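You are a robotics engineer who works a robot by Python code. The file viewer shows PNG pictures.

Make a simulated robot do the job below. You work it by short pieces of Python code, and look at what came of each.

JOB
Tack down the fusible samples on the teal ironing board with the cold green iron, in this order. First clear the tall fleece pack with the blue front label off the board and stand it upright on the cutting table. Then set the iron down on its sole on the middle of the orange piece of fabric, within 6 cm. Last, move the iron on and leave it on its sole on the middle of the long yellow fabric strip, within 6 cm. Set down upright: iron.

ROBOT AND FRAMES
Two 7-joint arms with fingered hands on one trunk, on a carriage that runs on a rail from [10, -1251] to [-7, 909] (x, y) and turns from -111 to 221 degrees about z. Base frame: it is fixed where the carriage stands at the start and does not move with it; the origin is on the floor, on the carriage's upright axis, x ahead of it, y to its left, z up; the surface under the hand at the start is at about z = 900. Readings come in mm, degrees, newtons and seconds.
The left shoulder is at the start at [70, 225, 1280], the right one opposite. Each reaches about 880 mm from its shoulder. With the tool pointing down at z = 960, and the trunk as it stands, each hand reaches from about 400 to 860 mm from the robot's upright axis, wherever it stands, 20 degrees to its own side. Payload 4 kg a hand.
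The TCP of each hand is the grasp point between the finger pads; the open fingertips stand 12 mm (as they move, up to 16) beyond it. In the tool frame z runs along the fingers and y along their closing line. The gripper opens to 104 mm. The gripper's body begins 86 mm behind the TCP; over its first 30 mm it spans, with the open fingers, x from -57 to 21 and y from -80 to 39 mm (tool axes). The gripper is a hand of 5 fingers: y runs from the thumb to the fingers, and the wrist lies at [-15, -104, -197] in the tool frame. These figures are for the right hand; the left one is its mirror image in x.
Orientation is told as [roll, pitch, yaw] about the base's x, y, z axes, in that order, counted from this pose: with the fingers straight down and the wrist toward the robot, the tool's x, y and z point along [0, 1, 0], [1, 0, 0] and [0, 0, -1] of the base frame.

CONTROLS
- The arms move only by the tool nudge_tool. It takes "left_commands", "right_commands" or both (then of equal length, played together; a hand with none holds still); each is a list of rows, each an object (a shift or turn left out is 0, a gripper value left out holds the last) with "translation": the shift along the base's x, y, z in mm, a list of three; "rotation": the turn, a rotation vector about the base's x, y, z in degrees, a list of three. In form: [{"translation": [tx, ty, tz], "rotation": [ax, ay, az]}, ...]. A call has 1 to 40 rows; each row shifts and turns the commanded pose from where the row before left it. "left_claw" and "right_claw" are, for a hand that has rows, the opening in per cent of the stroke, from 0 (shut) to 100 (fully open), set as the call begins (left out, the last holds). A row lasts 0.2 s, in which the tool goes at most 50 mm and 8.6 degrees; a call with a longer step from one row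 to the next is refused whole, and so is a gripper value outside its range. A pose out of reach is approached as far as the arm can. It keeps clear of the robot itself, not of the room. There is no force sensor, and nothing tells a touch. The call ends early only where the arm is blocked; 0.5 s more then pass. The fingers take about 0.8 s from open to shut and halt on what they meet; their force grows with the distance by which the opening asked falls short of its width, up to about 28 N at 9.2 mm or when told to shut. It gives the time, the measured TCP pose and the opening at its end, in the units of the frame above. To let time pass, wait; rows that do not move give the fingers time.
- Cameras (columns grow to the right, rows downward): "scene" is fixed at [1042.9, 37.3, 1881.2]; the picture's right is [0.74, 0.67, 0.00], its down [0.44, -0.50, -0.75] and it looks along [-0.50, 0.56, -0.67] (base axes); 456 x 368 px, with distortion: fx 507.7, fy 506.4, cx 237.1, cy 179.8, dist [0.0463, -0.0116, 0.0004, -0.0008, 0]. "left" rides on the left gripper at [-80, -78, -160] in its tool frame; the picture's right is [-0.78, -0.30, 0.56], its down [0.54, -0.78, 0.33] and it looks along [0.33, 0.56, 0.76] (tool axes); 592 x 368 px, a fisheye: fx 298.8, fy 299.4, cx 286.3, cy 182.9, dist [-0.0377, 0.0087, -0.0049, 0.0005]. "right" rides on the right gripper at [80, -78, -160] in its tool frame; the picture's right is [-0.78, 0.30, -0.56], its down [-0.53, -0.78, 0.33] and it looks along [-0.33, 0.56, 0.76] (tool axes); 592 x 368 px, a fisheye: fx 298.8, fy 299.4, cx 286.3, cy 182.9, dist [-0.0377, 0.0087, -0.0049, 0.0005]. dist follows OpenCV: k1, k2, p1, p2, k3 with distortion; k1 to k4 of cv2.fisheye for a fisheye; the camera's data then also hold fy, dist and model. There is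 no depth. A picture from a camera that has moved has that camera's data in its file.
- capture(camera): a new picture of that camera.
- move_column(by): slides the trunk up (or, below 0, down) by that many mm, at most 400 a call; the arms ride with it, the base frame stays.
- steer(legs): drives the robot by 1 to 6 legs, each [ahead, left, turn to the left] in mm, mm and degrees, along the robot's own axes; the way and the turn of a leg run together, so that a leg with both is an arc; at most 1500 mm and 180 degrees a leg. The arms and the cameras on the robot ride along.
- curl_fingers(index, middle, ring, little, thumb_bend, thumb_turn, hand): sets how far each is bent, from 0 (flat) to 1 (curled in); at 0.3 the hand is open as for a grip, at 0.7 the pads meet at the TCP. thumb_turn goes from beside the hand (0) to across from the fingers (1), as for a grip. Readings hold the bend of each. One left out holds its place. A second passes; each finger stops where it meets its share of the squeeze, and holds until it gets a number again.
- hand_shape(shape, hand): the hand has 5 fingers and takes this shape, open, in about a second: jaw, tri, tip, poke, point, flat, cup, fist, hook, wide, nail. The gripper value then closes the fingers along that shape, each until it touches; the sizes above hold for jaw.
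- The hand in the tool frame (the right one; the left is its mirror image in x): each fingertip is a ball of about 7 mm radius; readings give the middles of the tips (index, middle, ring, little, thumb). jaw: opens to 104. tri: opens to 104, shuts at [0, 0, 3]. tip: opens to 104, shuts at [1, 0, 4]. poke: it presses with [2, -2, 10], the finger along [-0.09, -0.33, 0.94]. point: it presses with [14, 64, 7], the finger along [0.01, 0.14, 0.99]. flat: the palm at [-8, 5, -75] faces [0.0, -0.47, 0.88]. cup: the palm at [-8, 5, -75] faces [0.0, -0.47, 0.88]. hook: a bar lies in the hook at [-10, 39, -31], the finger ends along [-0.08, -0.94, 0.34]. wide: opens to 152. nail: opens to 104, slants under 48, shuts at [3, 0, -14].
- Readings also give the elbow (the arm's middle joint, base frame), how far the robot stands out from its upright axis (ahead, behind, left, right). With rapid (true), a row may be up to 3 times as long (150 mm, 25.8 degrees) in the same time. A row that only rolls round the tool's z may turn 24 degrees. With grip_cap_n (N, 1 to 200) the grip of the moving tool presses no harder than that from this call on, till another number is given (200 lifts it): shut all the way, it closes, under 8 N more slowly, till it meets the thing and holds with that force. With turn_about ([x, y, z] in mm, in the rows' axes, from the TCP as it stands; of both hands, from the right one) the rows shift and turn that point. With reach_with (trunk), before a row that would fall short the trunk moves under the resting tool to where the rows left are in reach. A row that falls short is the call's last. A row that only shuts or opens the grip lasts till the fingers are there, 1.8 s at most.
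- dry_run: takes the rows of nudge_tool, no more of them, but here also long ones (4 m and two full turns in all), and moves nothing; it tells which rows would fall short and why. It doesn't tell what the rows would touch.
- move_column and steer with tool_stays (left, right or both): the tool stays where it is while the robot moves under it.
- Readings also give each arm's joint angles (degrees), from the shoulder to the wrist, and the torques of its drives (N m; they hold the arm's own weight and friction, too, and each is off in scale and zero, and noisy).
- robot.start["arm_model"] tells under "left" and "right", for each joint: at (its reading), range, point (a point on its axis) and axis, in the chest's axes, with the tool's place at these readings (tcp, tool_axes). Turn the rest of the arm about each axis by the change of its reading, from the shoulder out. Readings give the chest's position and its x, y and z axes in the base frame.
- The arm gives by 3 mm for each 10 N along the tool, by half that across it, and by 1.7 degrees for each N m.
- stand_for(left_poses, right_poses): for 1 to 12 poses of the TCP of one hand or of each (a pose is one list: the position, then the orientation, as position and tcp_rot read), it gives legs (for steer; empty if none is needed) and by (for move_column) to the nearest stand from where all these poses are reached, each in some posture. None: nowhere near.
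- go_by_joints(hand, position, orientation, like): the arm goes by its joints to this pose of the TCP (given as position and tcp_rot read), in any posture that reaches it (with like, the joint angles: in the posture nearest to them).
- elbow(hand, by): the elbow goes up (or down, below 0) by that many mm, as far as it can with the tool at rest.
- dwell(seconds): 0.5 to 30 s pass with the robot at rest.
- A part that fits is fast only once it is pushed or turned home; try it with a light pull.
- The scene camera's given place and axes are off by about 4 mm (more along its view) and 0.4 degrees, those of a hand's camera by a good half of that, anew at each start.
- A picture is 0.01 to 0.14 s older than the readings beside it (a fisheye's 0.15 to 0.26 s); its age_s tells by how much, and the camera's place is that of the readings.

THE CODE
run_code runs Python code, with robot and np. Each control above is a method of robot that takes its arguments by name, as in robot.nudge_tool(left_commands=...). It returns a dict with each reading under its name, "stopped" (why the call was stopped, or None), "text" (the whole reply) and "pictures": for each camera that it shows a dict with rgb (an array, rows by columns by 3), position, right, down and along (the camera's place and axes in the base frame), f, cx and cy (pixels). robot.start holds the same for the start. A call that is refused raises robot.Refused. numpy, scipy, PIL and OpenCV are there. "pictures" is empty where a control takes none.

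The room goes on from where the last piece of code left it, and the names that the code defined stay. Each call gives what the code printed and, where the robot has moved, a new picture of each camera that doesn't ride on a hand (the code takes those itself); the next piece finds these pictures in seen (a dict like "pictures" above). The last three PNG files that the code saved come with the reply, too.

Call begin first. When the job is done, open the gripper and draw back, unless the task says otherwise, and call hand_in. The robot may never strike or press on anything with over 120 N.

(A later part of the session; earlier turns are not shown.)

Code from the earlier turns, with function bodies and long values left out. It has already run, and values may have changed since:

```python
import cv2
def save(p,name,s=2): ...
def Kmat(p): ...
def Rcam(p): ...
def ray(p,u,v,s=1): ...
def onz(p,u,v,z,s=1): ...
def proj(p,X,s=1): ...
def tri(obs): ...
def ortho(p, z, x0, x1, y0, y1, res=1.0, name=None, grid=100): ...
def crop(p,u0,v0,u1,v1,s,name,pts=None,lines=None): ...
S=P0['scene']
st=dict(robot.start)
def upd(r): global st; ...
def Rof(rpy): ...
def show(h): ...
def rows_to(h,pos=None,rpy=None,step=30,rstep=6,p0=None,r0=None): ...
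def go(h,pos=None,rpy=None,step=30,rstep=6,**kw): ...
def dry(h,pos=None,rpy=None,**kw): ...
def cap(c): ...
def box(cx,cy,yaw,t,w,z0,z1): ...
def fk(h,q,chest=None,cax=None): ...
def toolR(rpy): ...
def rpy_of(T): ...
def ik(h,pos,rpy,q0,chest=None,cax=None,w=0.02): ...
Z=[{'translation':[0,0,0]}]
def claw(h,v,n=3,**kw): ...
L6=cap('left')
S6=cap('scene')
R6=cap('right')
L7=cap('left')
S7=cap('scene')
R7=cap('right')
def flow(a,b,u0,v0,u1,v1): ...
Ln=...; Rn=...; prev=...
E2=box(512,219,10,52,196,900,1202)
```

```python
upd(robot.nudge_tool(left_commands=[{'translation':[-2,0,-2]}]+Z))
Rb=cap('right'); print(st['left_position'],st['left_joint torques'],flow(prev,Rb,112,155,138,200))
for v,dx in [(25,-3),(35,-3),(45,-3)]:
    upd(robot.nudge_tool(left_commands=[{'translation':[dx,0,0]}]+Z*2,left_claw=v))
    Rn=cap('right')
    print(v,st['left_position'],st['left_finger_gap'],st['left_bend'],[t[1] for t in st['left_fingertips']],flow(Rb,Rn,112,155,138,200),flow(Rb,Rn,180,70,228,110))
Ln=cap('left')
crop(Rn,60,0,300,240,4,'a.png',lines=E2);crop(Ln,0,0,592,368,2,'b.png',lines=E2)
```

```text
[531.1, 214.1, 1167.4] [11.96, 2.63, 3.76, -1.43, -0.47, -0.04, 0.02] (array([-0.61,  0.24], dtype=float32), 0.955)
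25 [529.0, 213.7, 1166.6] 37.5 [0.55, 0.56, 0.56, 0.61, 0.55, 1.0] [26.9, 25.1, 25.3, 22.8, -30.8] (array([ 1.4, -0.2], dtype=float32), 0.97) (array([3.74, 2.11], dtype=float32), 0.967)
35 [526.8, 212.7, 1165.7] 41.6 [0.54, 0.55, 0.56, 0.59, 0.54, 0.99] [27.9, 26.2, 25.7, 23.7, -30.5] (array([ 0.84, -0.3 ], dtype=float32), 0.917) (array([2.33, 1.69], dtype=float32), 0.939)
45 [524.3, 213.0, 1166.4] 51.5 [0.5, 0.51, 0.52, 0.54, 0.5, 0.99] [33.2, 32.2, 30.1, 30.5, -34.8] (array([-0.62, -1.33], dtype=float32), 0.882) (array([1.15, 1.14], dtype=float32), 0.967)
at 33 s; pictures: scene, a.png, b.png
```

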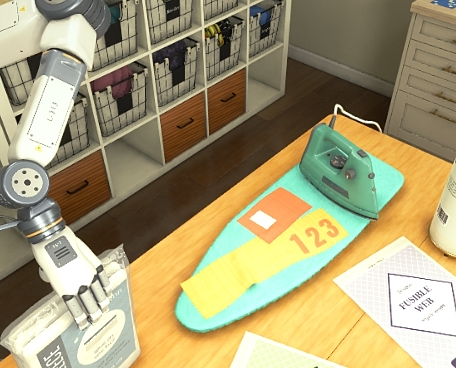

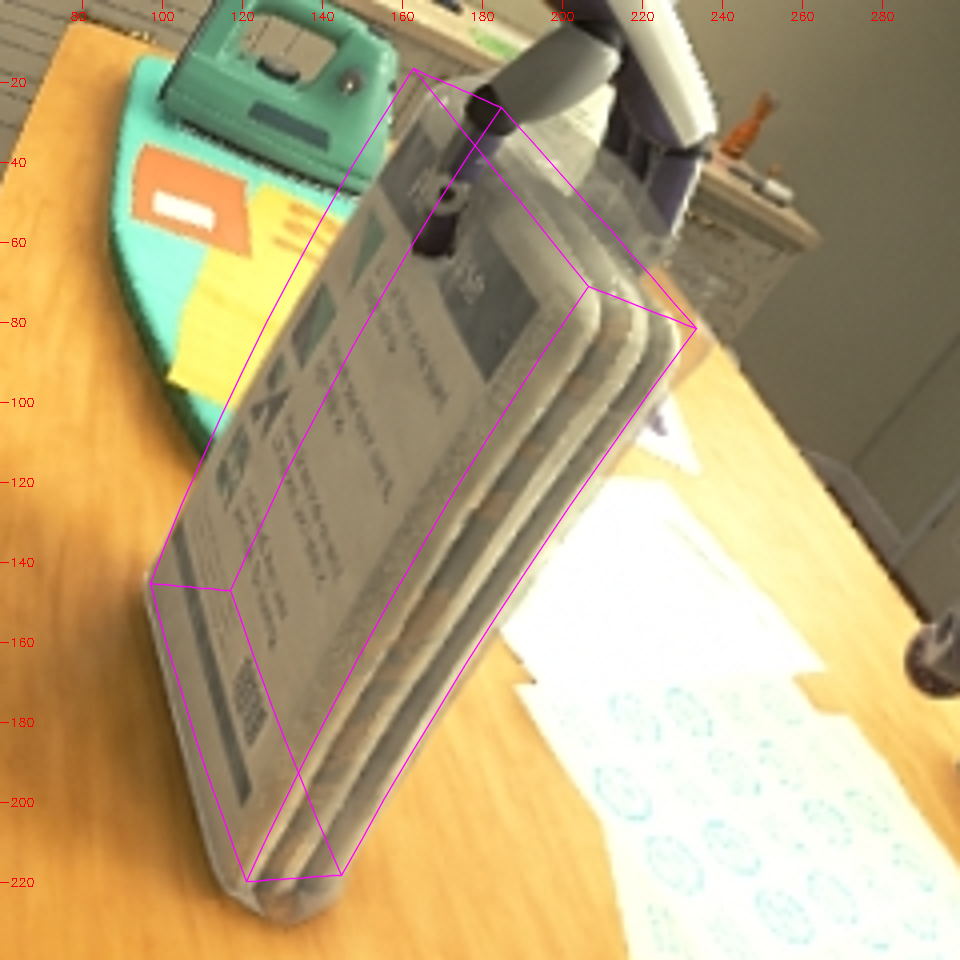

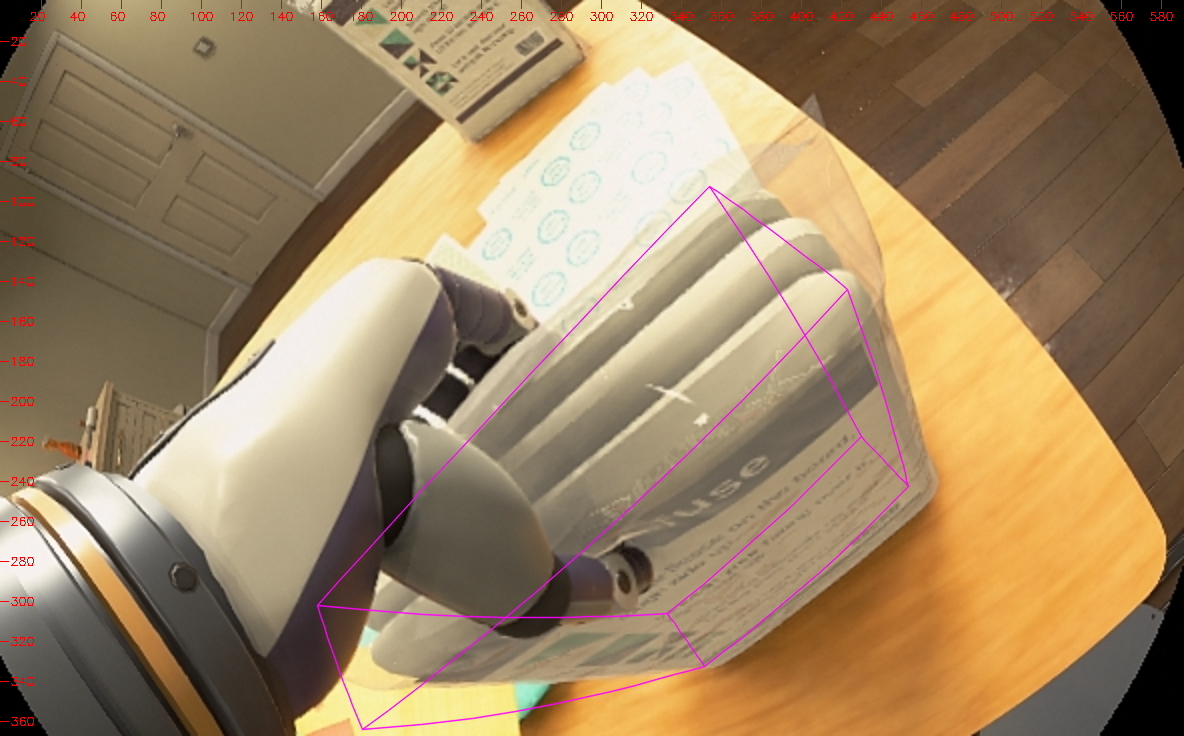

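```python
for u,v in [(116,221),(143,222),(95,147)]: print(onz(Rn,u,v,905).round())
for u,v in [(468,248),(358,333)]: print(onz(Ln,u,v,905).round())
upd(robot.nudge_tool(left_commands=[{'translation':[-4,0,0.3]}]*3+Z))
show('left')
Rn=cap('right');Ln=cap('left')
E2=box(509,216,5,52,196,900,1202)
crop(Rn,60,0,300,240,4,'a.png',lines=E2);crop(Ln,0,0,592,368,2,'b.png',lines=E2)
```

```text
[491. 110. 905.]
[546. 114. 905.]
[462. 298. 905.]
[484. 105. 905.]
[464. 301. 905.]
left [511.5, 213.8, 1166.2] [0.0, 0.1, -4.3] gap 48.0 q [-54.1, 131.2, 38.0, 124.8, 52.6, -47.1, 87.2] el [267.1, 471.8, 1529.7]
at 35 s; pictures: scene, a.png, b.png
```

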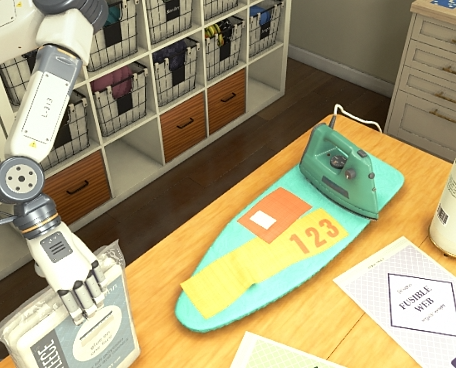

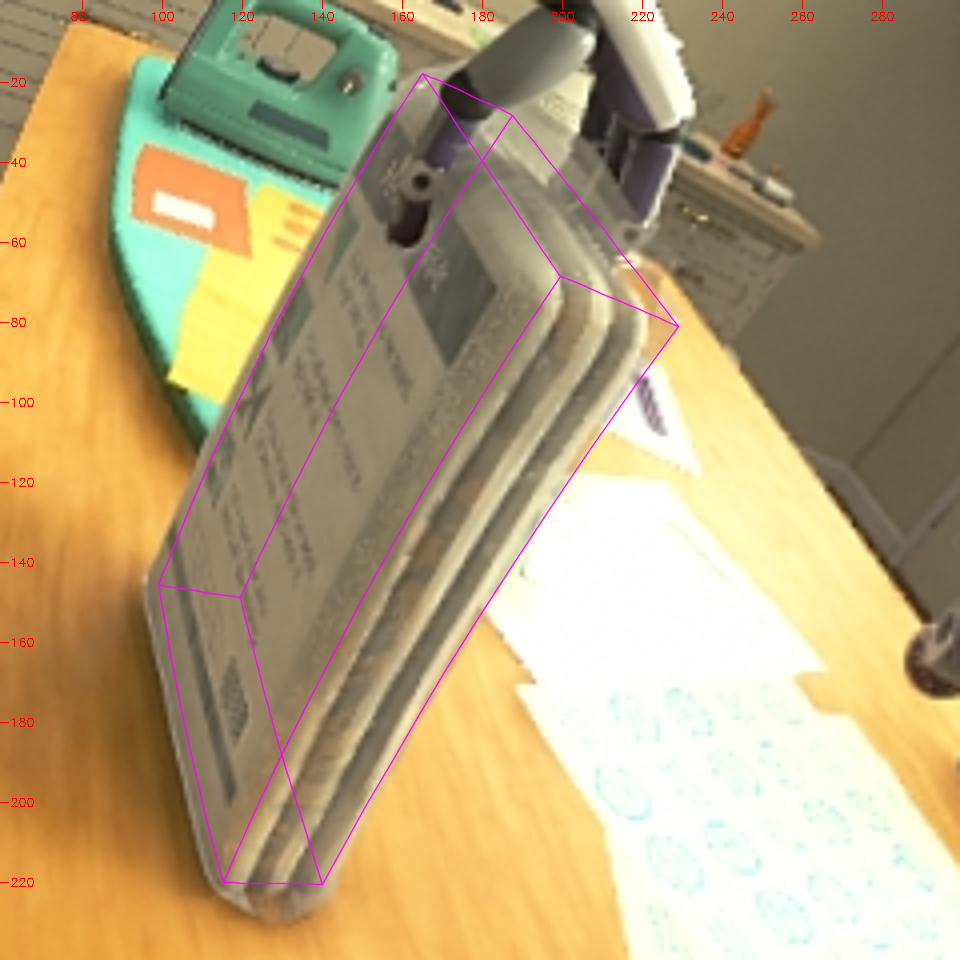

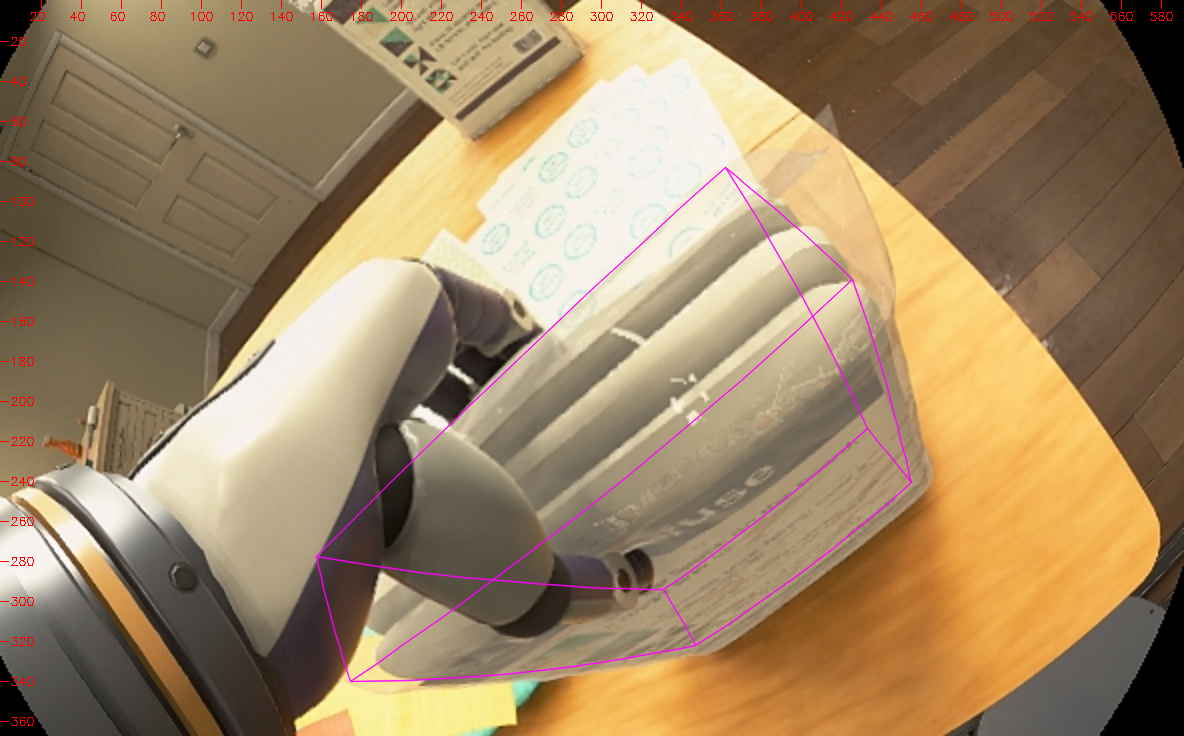

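```python
Rb=Rn
for v,dx in [(53,-2),(60,-2),(70,0),(85,0),(100,0)]:
    upd(robot.nudge_tool(left_commands=[{'translation':[dx,0,0]}]+Z*2,left_claw=v))
    Rn=cap('right')
    f=flow(Rb,Rn,175,75,220,110)
    print(v,st['left_position'],st['left_finger_gap'],[t[1] for t in st['left_fingertips']],flow(Rb,Rn,112,155,138,200),f)
    if f is None or np.linalg.norm(f[0])>7: break
upd(robot.dwell(seconds=1))
Rn=cap('right');Ln=cap('left')
crop(Rn,60,0,300,240,4,'a.png',lines=E2);crop(Ln,0,0,592,368,2,'b.png',lines=E2)
```

```text
53 [508.6, 212.7, 1166.6] 56.9 [36.3, 34.2, 34.1, 33.3, -36.3] None (array([-1.86, -1.43], dtype=float32), 0.983)
60 [506.9, 213.1, 1165.6] 63.4 [39.5, 38.8, 38.8, 40.8, -40.4] None (array([-1.08,  0.67], dtype=float32), 0.982)
70 [507.1, 213.1, 1165.7] 73.0 [43.2, 42.4, 44.1, 45.2, -45.6] None (array([-3.49,  1.06], dtype=float32), 0.957)
85 [507.1, 213.0, 1165.7] 88.8 [51.6, 51.1, 52.1, 47.2, -51.6] None (array([-3.78,  0.83], dtype=float32), 0.978)
100 [507.1, 213.1, 1165.7] 98.6 [58.2, 59.2, 60.9, 57.5, -58.9] None (array([-4.03,  0.85], dtype=float32), 0.978)
at 46 s; pictures: scene, a.png, b.png
```

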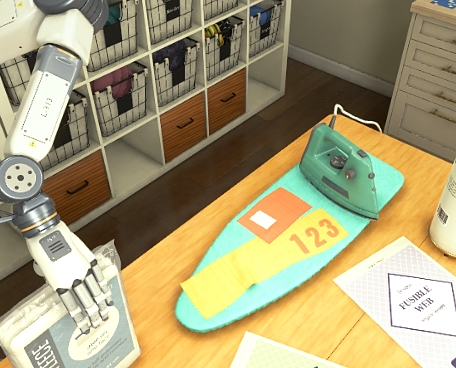

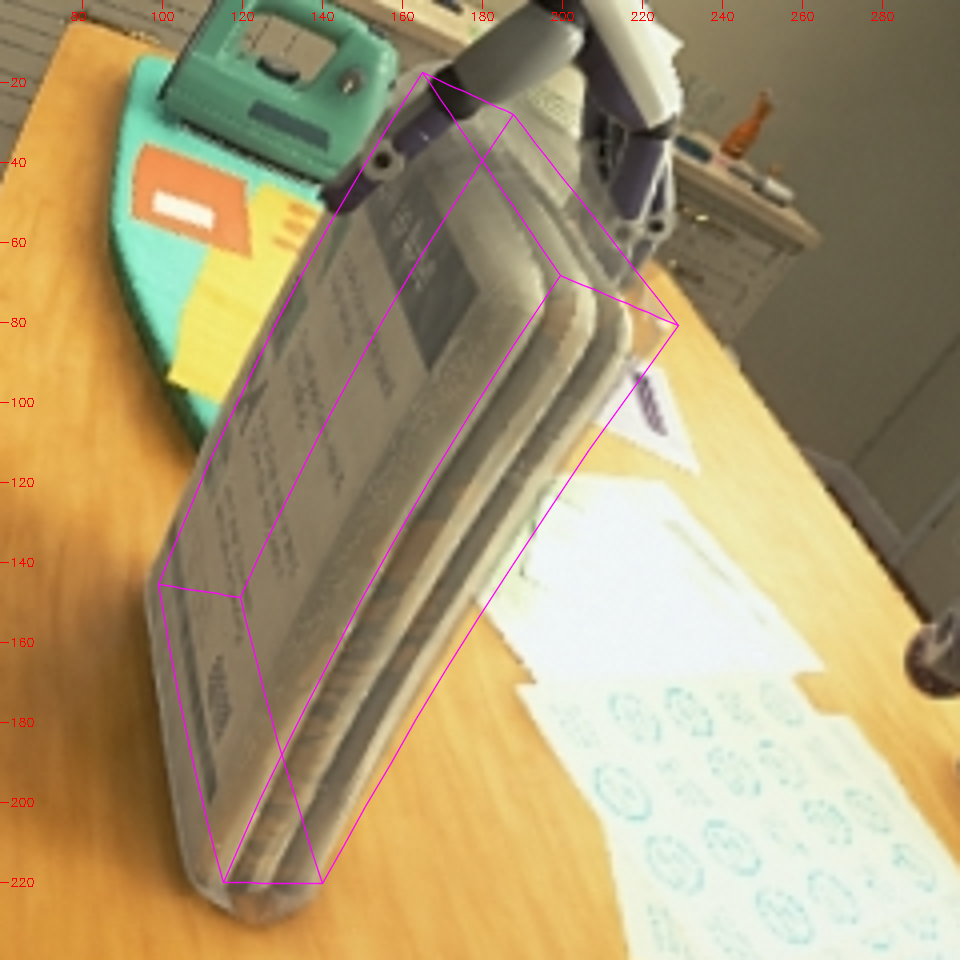

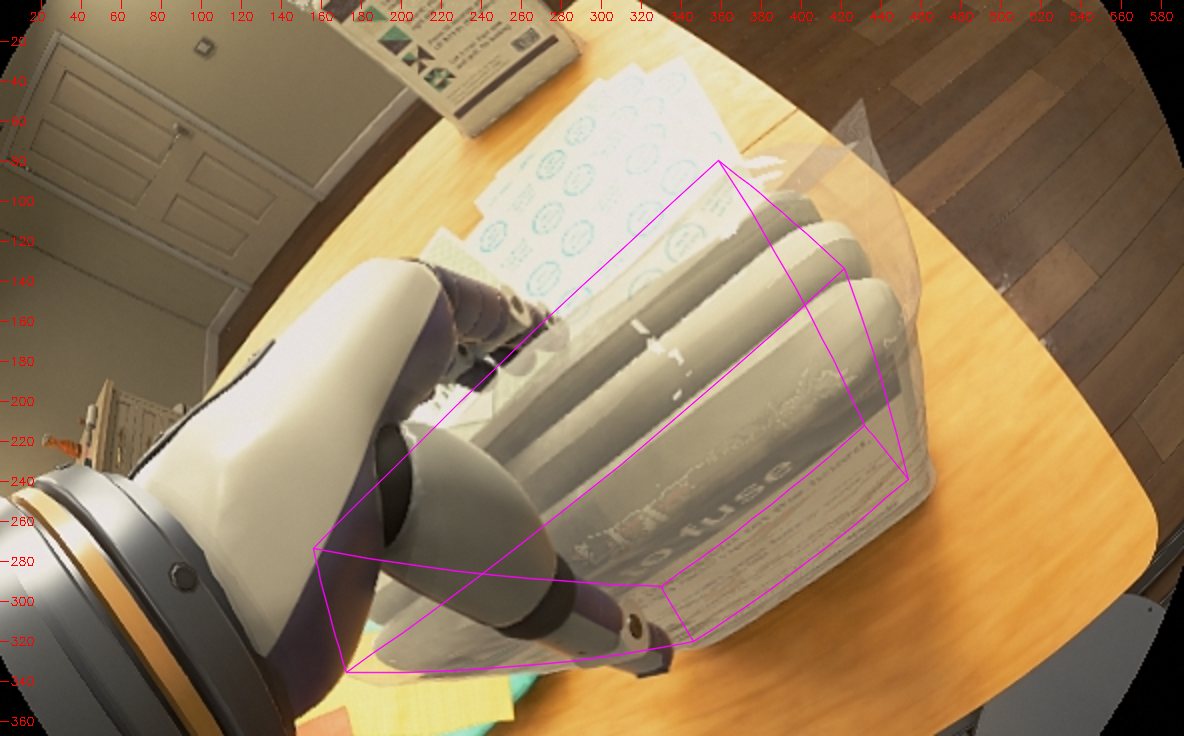

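```python
go('left',[506,213,1225],None,step=10)
go('left',[506,230,1330],None,step=25)
upd(robot.dwell(seconds=1))
Rn=cap('right');Ln=cap('left')
E2=box(502,208,3,52,196,900,1202)
crop(Rn,60,0,300,240,4,'a.png',lines=E2);crop(Ln,0,0,592,368,2,'b.png',lines=E2)
Sn=cap('scene');ortho(Sn,928,300,800,380,1250,0.8,'c.png',grid=50)
```

```text
left [507.3, 212.3, 1226.0] [-0.1, 0.1, -4.3] gap 98.6 q [-43.9, 130.3, 38.1, 126.3, 65.4, -48.6, 79.1] el [242.0, 478.3, 1558.4]
left [503.9, 230.3, 1328.6] [-0.1, 0.1, -4.3] gap 98.6 q [-29.3, 127.6, 40.3, 122.1, 87.9, -54.5, 60.3] el [191.1, 488.8, 1588.6]
at 50 s; pictures: scene, a.png, b.png, c.png
```

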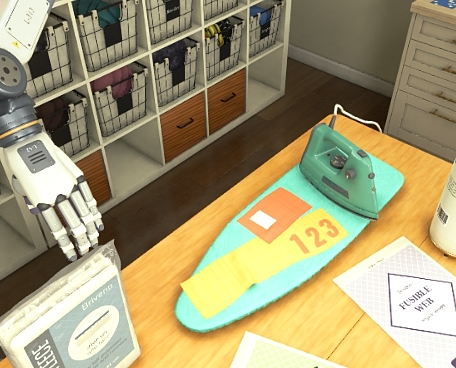

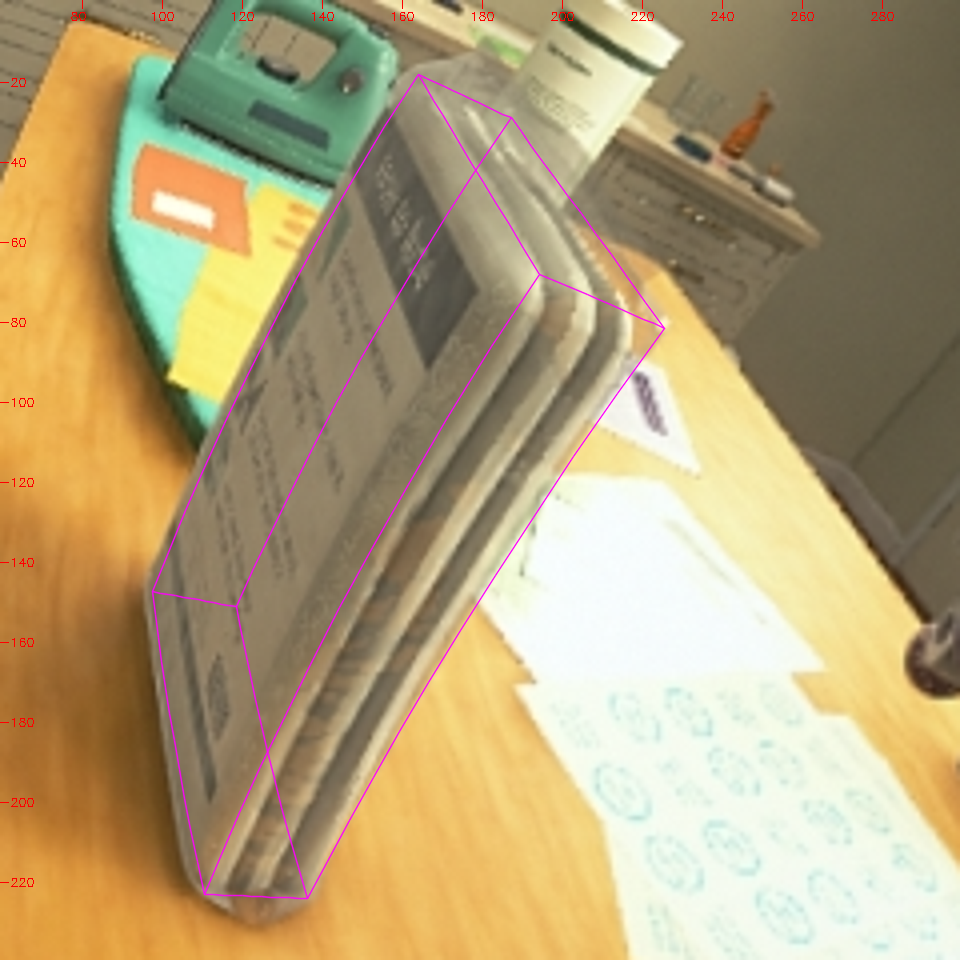

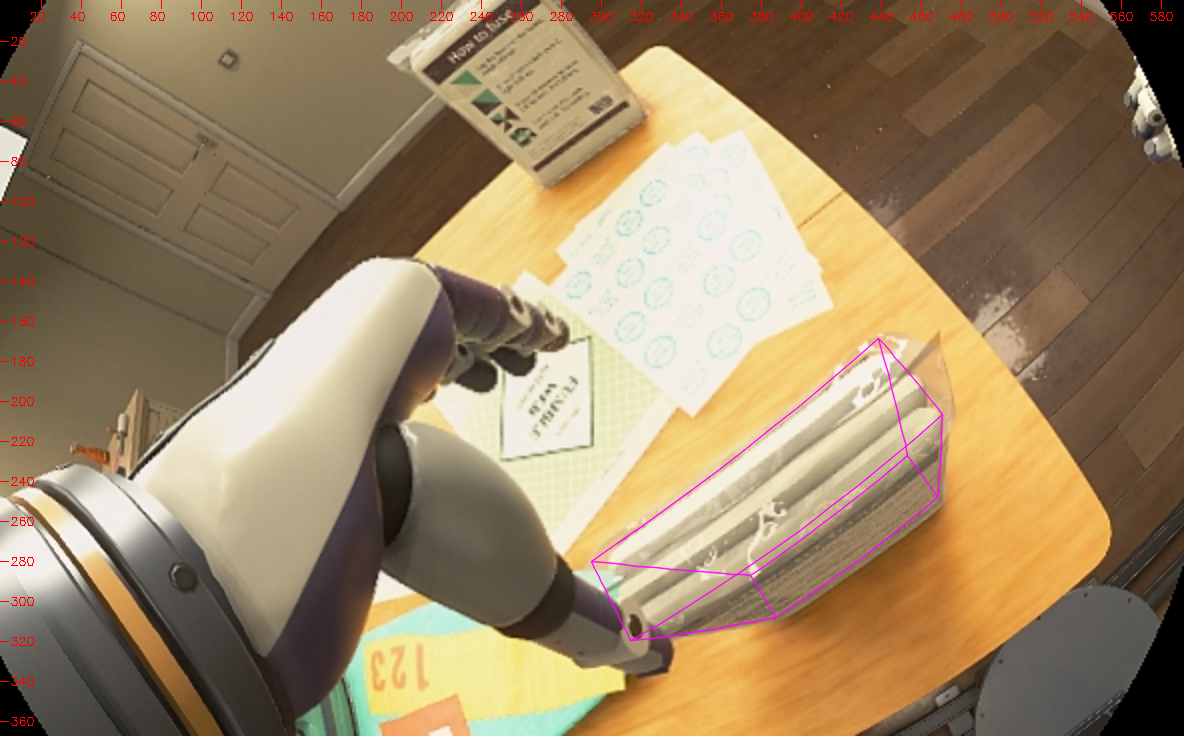

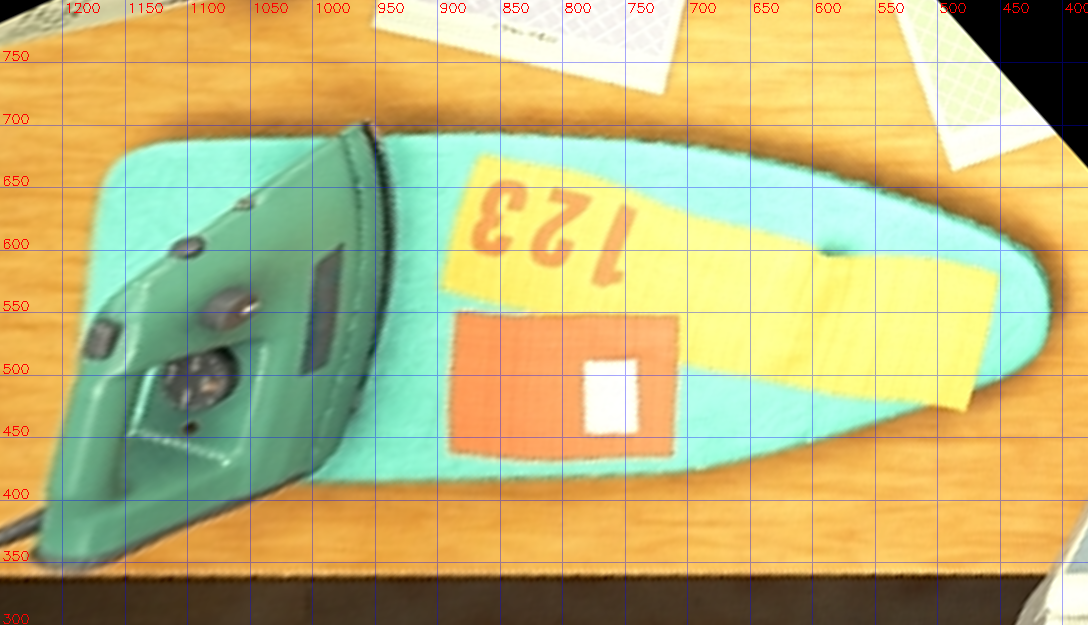

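```python
for u,v in [(145,748),(855,283),(1175,290),(870,170)]: print('floor',onz(S,u,v,0,3).round())
for u,v in [(1000,338),(1150,398),(1365,490)]: print('table',onz(S,u,v,900,3).round())
go('left',[480,480,1330],[0,0,0])
for q0 in [[15,26,0,123,78,-79,-33]]:
    q,e=ik('right',[430,-220,1400],[0,-30,50],q0);print(q.round(),e,fk('right',q)[2][3].round())
dry('right',[450,-160,1400],[0,-20,40])
```

```text
floor [-703.  630.    0.]
floor [-708. 2482.    0.]
floor [-150. 2937.    0.]
floor [-1007.  2927.     0.]
table [ 323. 1330.  900.]
table [ 508. 1341.  900.]
table [ 745. 1346.  900.]
left [480.6, 479.1, 1331.1] [0.0, 0.0, 0.1] gap 98.6 q [-8.3, 89.2, 30.8, 106.6, 85.2, -76.4, 16.7] el [86.8, 564.0, 1408.0]
[ 37.  44.  14. 131.  91. -90.   2.] 0.008473037135763323 [ 231. -466. 1225.]
every row is in reach
right fingertips at the last pose, as now bent (base frame): [[488.0, -118.0, 1418.0], [500.0, -130.0, 1418.0], [510.0, -144.0, 1421.0], [513.0, -161.0, 1438.0], [407.0, -194.0, 1379.0]]
at 52 s; pictures: scene
```

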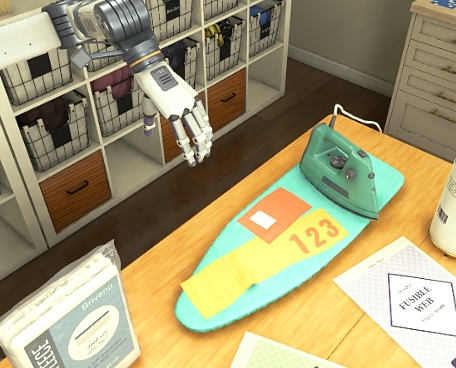

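```python
go('right',[450,-170,1400],[0,-20,35])
dry('right',[450,-380,1400],[0,-20,0])
q,e=ik('right',[450,-380,1400],[0,-30,30],[15,40,10,120,80,-80,-10]);print(q.round(),e,fk('right',q)[2][3].round())
```

```text
right [449.0, -168.8, 1402.2] [0.5, -20.2, 35.3] gap 103.7 q [104.0, 73.3, -73.0, 134.2, -94.4, 58.5, -145.8] el [183.5, -543.9, 1443.3]
every row is in reach
right fingertips at the last pose, as now bent (base frame): [[505.0, -374.0, 1416.0], [506.0, -391.0, 1415.0], [505.0, -408.0, 1419.0], [497.0, -423.0, 1437.0], [395.0, -380.0, 1377.0]]
[ 21.  52.  36. 121.  87. -90.  -7.] 0.003048165151944964 [ 159. -500. 1228.]
at 54 s; pictures: scene
```

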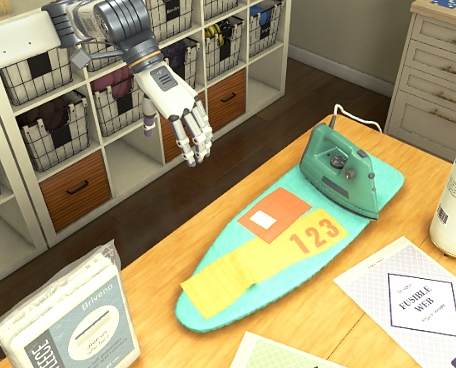

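```python
go('right',[450,-380,1400],[0,-20,0])
try:
    r=upd(robot.go_by_joints(hand='right',position=[450,-380,1420],orientation=[0,-30,30],like=[21,52,36,121,87,-90,-7])); show('right')
except robot.Refused as e: print('refused',e)
```

```text
right [450.2, -379.6, 1399.1] [-0.1, -19.6, -0.1] gap 103.7 q [102.1, 95.2, -68.0, 130.5, -102.2, 70.7, -141.8] el [55.8, -562.9, 1402.7]
right [450.1, -380.1, 1418.8] [-0.1, -30.0, 30.0] gap 103.7 q [61.0, 109.4, -42.1, 118.6, 130.2, -38.9, -23.4] el [-12.6, -552.2, 1459.9]
at 62 s; pictures: scene
```

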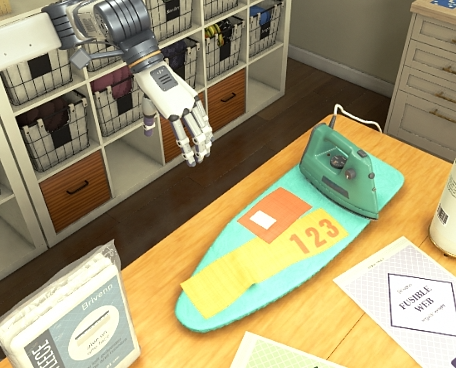

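```python
r=upd(robot.steer(legs=[[0,600,0]])); print(r['text'])
La=cap('left');Ra=cap('right')
crop(La,0,0,592,368,2,'a.png');crop(Ra,0,0,592,368,2,'b.png')
```

```text
clock: 66.4
left_position: [475.5, 1078.8, 1329.9]
left_tcp_rot: [0.1, 0.0, 0.2]
left_finger_gap: 98.6
left_shape: jaw
left_bend: [0.3, 0.3, 0.3, 0.3, 0.34, 0.98]
left_fingertips: [[-5.6, 58.2, 3.2], [11.7, 59.2, 4.3], [27.9, 60.9, -0.6], [42.9, 57.5, -18.8], [0.3, -58.9, 2.0]]
left_joint angles: [-8.1, 89.8, 30.9, 106.3, 85.7, -76.5, 16.7]
left_joint torques: [7.93, 13.01, 5.87, -0.82, -0.25, 0.79, 0.05]
left_elbow: [80.8, 1162.8, 1405.0]
right_position: [446.6, 219.8, 1419.5]
right_tcp_rot: [-0.2, -29.9, 30.2]
right_finger_gap: 103.7
right_shape: jaw
right_bend: [0.3, 0.3, 0.3, 0.3, 0.3, 0.97]
right_fingertips: [[6.2, 57.4, 2.8], [-10.5, 59.3, 3.9], [-28.5, 59.4, -0.1], [-43.0, 56.6, -19.0], [0.1, -59.1, 2.2]]
right_joint angles: [61.1, 109.4, -42.1, 118.6, 130.2, -38.8, -23.5]
right_joint torques: [3.34, 7.64, 6.09, -1.14, 0.16, 1.02, 0.01]
right_elbow: [-14.4, 50.8, 1460.8]
trunk travel left (down, up): [-894.0, 46.0]
robot x, y, heading: [-7.1, 596.5, 0.0]
stands out: [557.0, 228.0, 624.0, 2070.0]
chest position: [-4.7, 597.7, 1400.1]
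chest axes: [[1.0, 0.0015, 0.0001], [-0.0015, 1.0, 0.0004], [-0.0001, -0.0004, 1.0]]
at 66 s; pictures: scene, a.png, b.png
```

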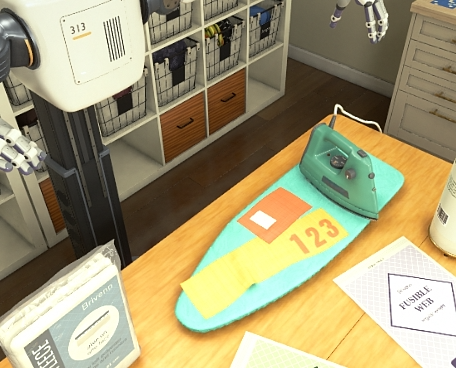

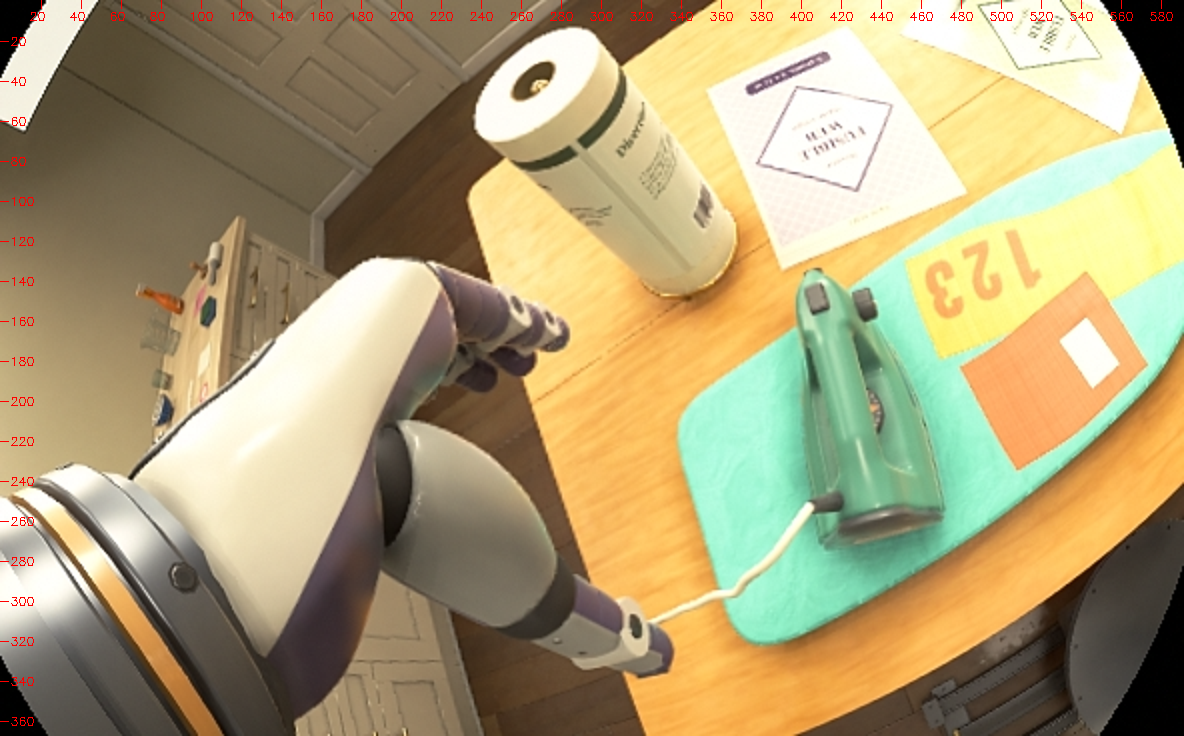

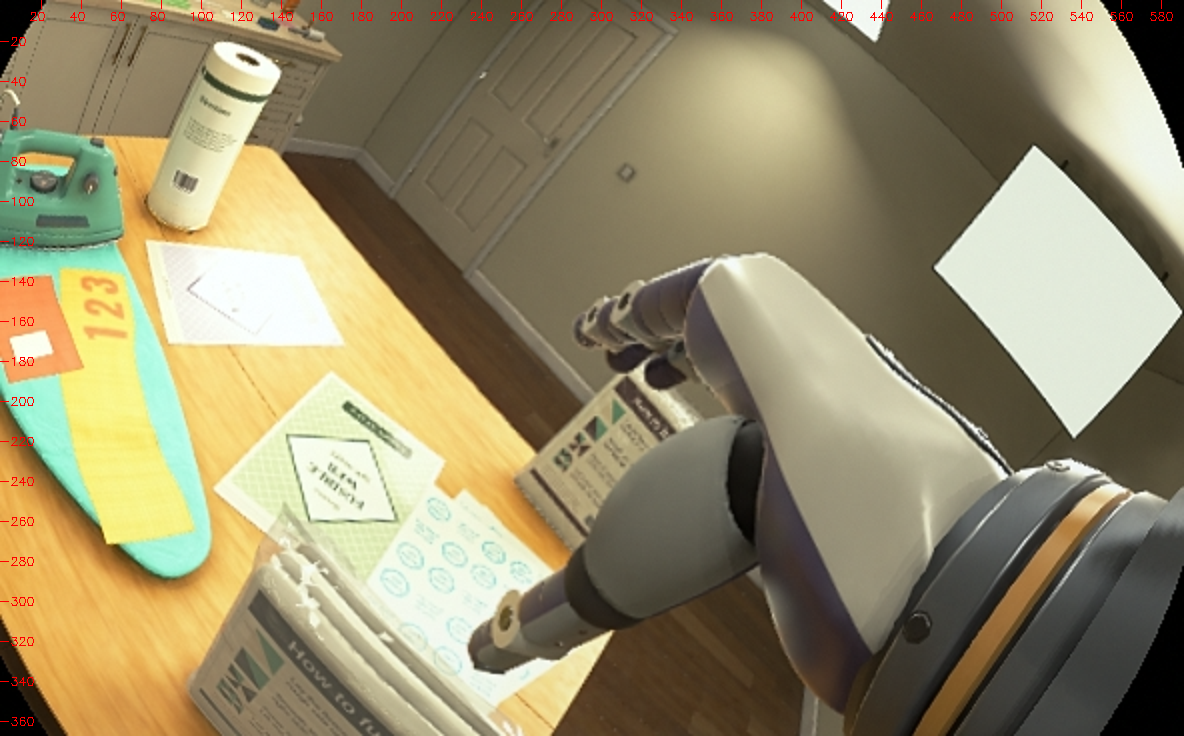

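```python
Sa=cap('scene')
crop(La,310,120,490,330,5,'a.png');crop(Ra,0,35,90,150,8,'b.png')
ortho(La,928,300,800,600,1350,0.7,'c.png',grid=50)
print('button',tri([(Sa,361.5,153,1),(La,408.5,148,1)]))
print('cord base',tri([(Sa,330.5,127,1),(La,418,250.5,1)]))
print('cord boot top',tri([(Sa,334.5,114.5,1),(La,406,252.5,1)]))
print('knob',tri([(Sa,348,174.5,1),(La,436,151,1)]))
```

```text
button (array([ 615.6,  971. , 1092.9]), [2.7, 2.7])
cord base (array([ 482.6, 1035.1, 1073.7]), [3.6, 3.6])
cord boot top (array([ 481.9, 1047.5, 1107.4]), [3.7, 3.7])
knob (array([ 609.4,  932.1, 1044.1]), [3.1, 3.1])
at 66 s; pictures: a.png, b.png, c.png
```

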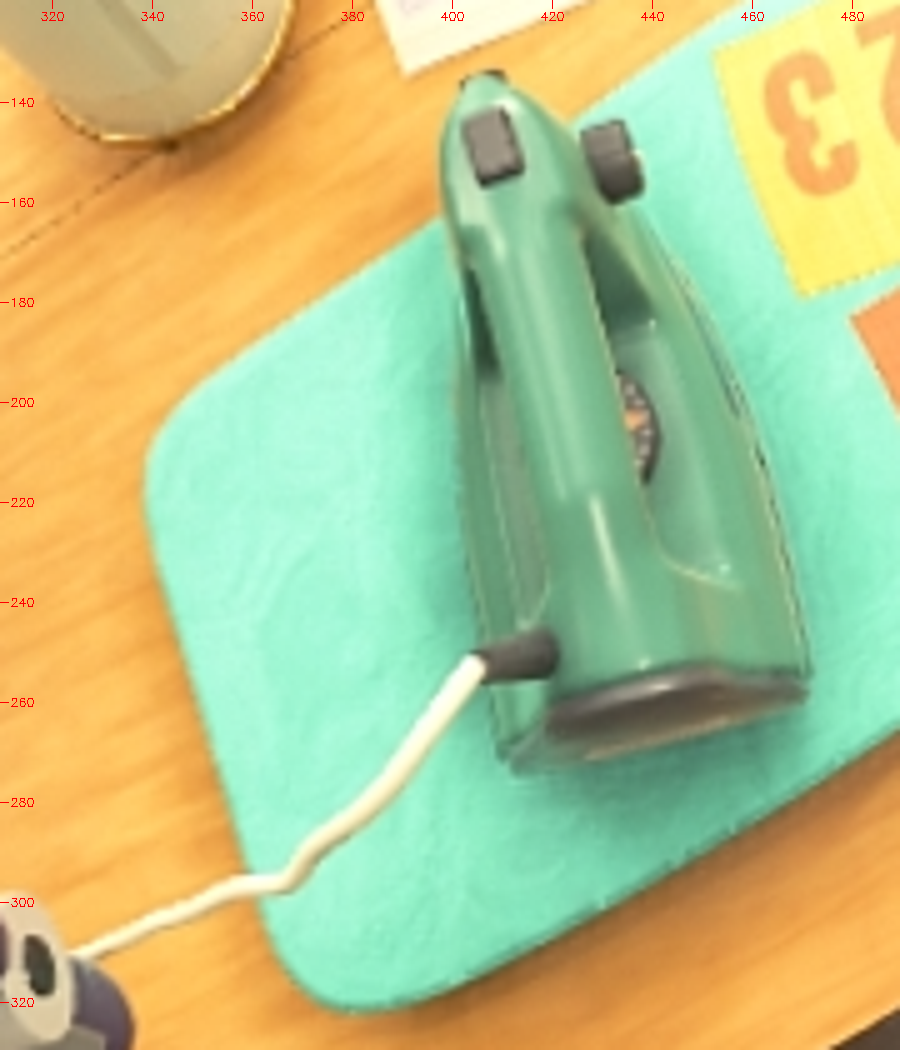

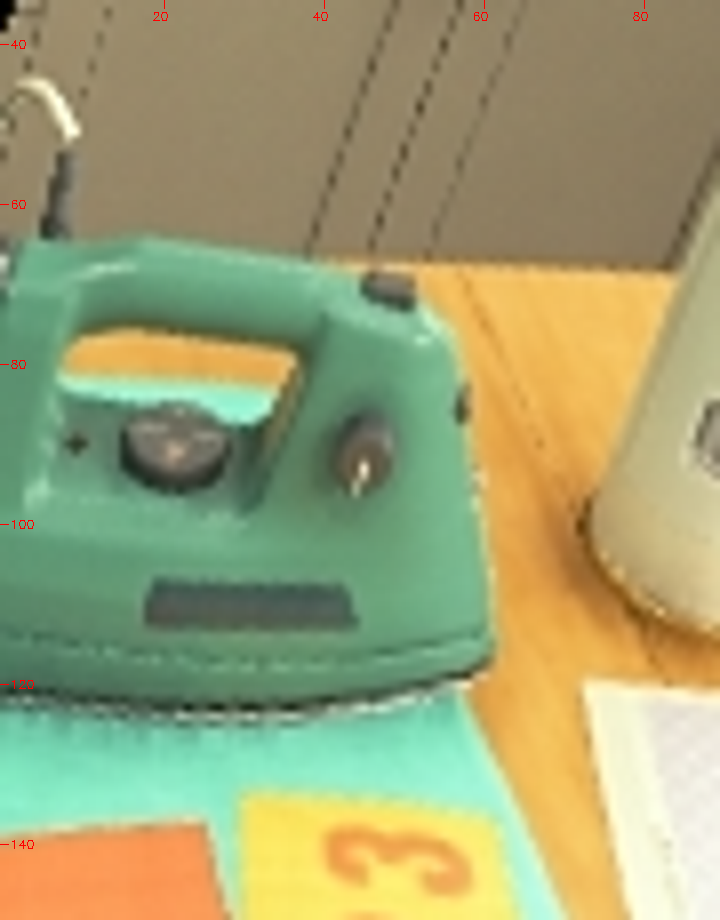

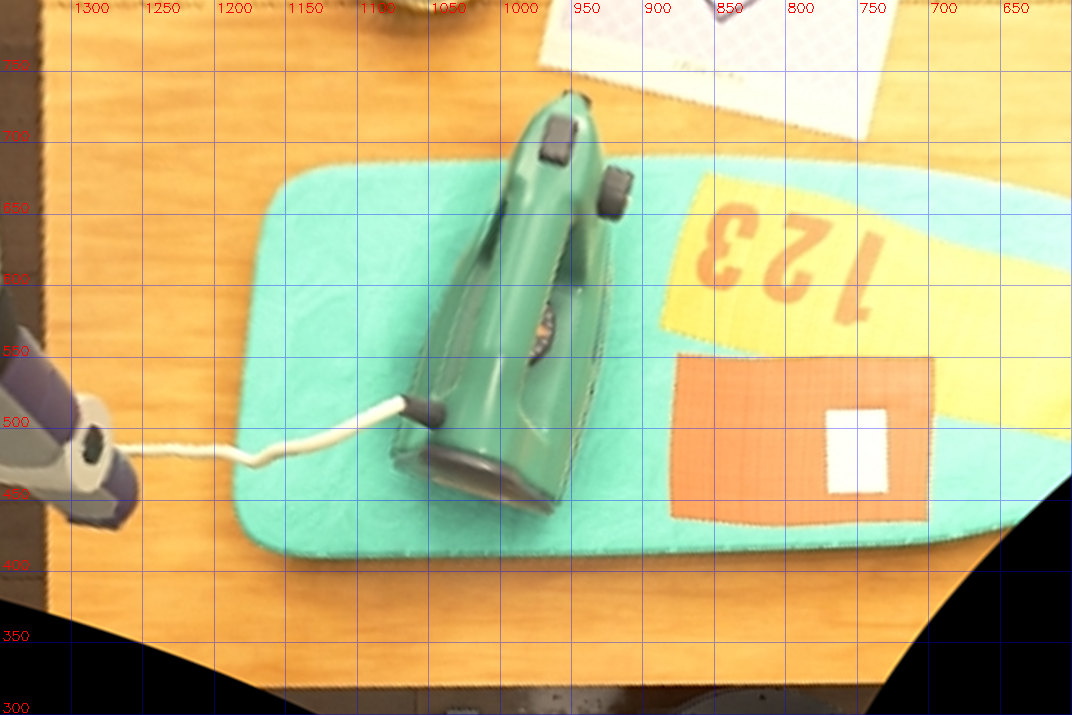

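```python
dry('left',[420,1380,1330],[0,0,20])
go('left',[420,1380,1330],[0,0,20])
Lb=cap('left')
crop(Lb,0,0,592,368,2,'a.png')
```

```text
every row is in reach
left fingertips at the last pose, as now bent (base frame): [[477.0, 1395.0, 1327.0], [472.0, 1411.0, 1326.0], [467.0, 1427.0, 1330.0], [459.0, 1440.0, 1349.0], [365.0, 1360.0, 1328.0]]
left [422.5, 1380.9, 1332.4] [0.1, 0.1, 19.6] gap 98.6 q [-6.8, 94.1, 26.9, 53.5, 91.7, -73.2, -17.1] el [87.3, 1164.4, 1432.4]
at 69 s; pictures: scene, a.png
```

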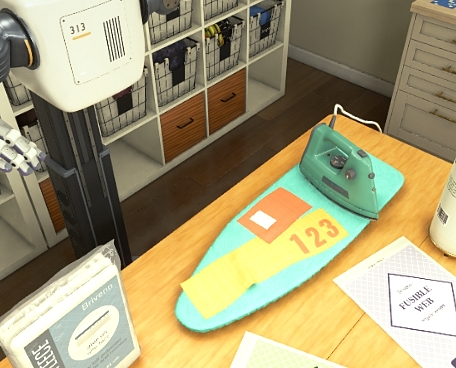

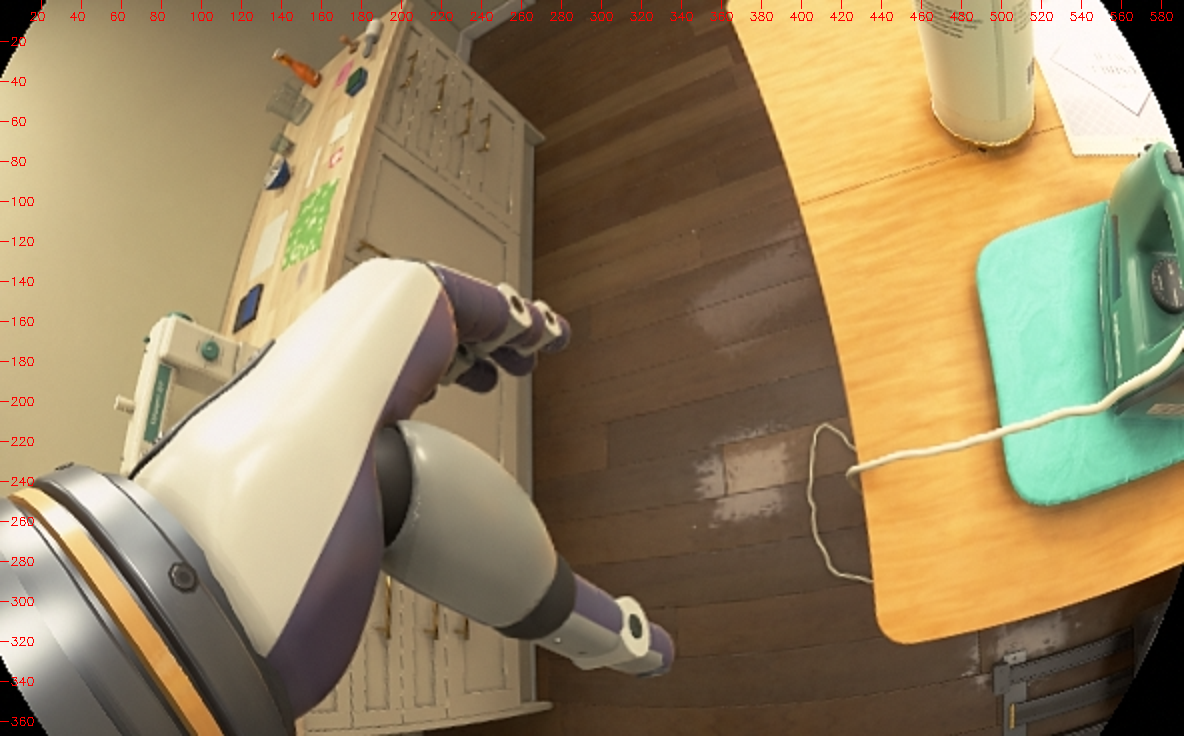

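```python
def campose(h,pos,rpy):
    T=toolR(rpy); o=np.array([-80 if h=='left' else 80,-78,-160]); return np.array(pos)+T@o, T@np.array([0,0.54,0.92])/1.067
for pos,rpy in [([520,1200,1230],[0,-10,-80]),([520,1200,1230],[0,-20,-60]),([520,880,1200],[0,-10,70])]:
    print(campose('left',pos,rpy)); q,e=ik('left',pos,rpy,st['left_joint angles']);print(q.round(),round(e,1),fk('left',q)[2][3].round())
dry('left',[520,1200,1250],[0,-10,-75])
```

```text
(array([ 423.05200383, 1289.11776946, 1374.02468262]), array([ 0.11254624, -0.63828142, -0.76124941]))
[ -66.  119.   36.   35.  164.  -95. -115.] 26.0 [ 230. 1116. 1456.]
(array([ 386.70834402, 1270.86792038, 1353.67324815]), array([ 0.3852355 , -0.66724745, -0.63713808]))
[  67.   56.   -3.   24.   80. -111.  -92.] 0.1 [ 248. 1105. 1343.]
(array([ 559.4005428 ,  754.34774963, 1344.02468262]), array([ 0.22167281,  0.60904104, -0.76124941]))
[-59. 147.  46. 113.  76. -94. 142.] 0.0 [ 323.  997. 1539.]
left hand would fall short: row 10, 11, 12 (row 10: joint 1, 5 at its end (1 is at the shoulder); short by 7.0 mm and 3.0 degrees; no clear posture reaches the last pose from here; it does with the tool turned by [26.0, -15.0, 4.0] degrees about the base axes; with reach_with the robot looks for a place from which the rows are in reach)
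left fingertips at the last pose, as now bent (base frame): [[527.0, 1142.0, 1255.0], [544.0, 1146.0, 1254.0], [561.0, 1150.0, 1258.0], [573.0, 1160.0, 1276.0], [503.0, 1255.0, 1235.0]]
at 69 s; pictures: scene
```

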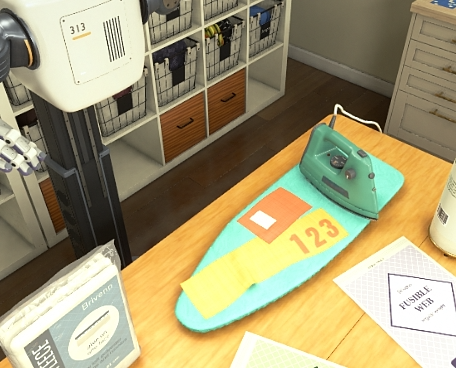

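```python
go('left',[470,950,1330],[0,0,0])
Lc=cap('left')
r=upd(robot.steer(legs=[[0,280,0]])); print(st['robot x, y, heading'],st['chest position']); show('left');show('right')
Ld=cap('left');Rd=cap('right')
crop(Lc,0,0,592,368,2,'a.png');crop(Ld,0,0,592,368,2,'b.png');crop(Rd,0,0,592,368,2,'c.png')
for pos,rpy in [([520,1200,1230],[0,-10,-80]),([560,1180,1180],[0,-30,-70])]:
    print(campose('left',pos,rpy)); q,e=ik('left',pos,rpy,st['left_joint angles']);print(q.round(),round(e,1),fk('left',q)[2][3].round())
for pos,rpy in [([600,830,1100],[0,-40,75]),([535,1000,1050],[0,0,77]),([491,790,1050],[0,0,0]),([570,675,1050],[0,0,-10])]:
    print(campose('right',pos,rpy)); q,e=ik('right',pos,rpy,st['right_joint angles']);print(q.round(),round(e,1),fk('right',q)[2][3].round())
```

```text
left [467.4, 949.0, 1328.4] [-0.1, 0.0, 0.3] gap 98.6 q [-11.8, 105.9, 27.8, 122.4, 87.1, -65.8, 43.3] el [102.8, 1146.6, 1493.8]
[-6.4, 878.9, 0.3] [-8.4, 877.3, 1398.1]
left [465.2, 1227.9, 1329.0] [-0.2, 0.0, 0.3] gap 98.6 q [-11.8, 105.8, 27.8, 122.3, 87.3, -65.8, 43.2] el [98.1, 1432.5, 1495.4]
right [444.2, 497.6, 1418.4] [-0.1, -30.0, 30.2] gap 103.7 q [61.0, 109.4, -41.9, 118.5, 130.2, -39.0, -23.3] el [-13.7, 331.1, 1460.9]
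(array([ 423.05200383, 1289.11776946, 1374.02468262]), array([ 0.11254624, -0.63828142, -0.76124941]))
[-66. 113.  58.  87. 146. -65. -78.] 0.0 [ 201. 1408. 1451.]
(array([ 434.35952452, 1291.29001734, 1279.56406461]), array([ 0.29735357, -0.81697222, -0.49366764]))
[ 31.  41.  -3.  81. 103. -85. -63.] 0.0 [ 210. 1327. 1190.]
(array([ 480.64260832,  693.64841441, 1172.42967734]), array([ 0.24378683,  0.90982482, -0.33519736]))
[ 46.  34. -53.  76. 127. -45. -79.] 0.0 [ 279.  475. 1203.]
(array([ 439.50421258,  941.99521929, 1210.        ]), array([ 0.11384589,  0.49312075, -0.86223055]))
[ 69.  10. -85.  76.  79. -50. -15.] 0.0 [ 378.  612. 1278.]
(array([ 413.,  870., 1210.]), array([ 0.50609185,  0.        , -0.86223055]))
[ 45.  34. -67. 117.  20. -88.  70.] 0.0 [ 276.  478. 1198.]
(array([ 507.07684948,  767.3291781 , 1210.        ]), array([ 0.49840317, -0.08788193, -0.86223055]))
[ 49.  44. -63. 106.  28. -78.  66.] 0.0 [ 262.  430. 1234.]
at 75 s; pictures: scene, a.png, b.png, c.png
```

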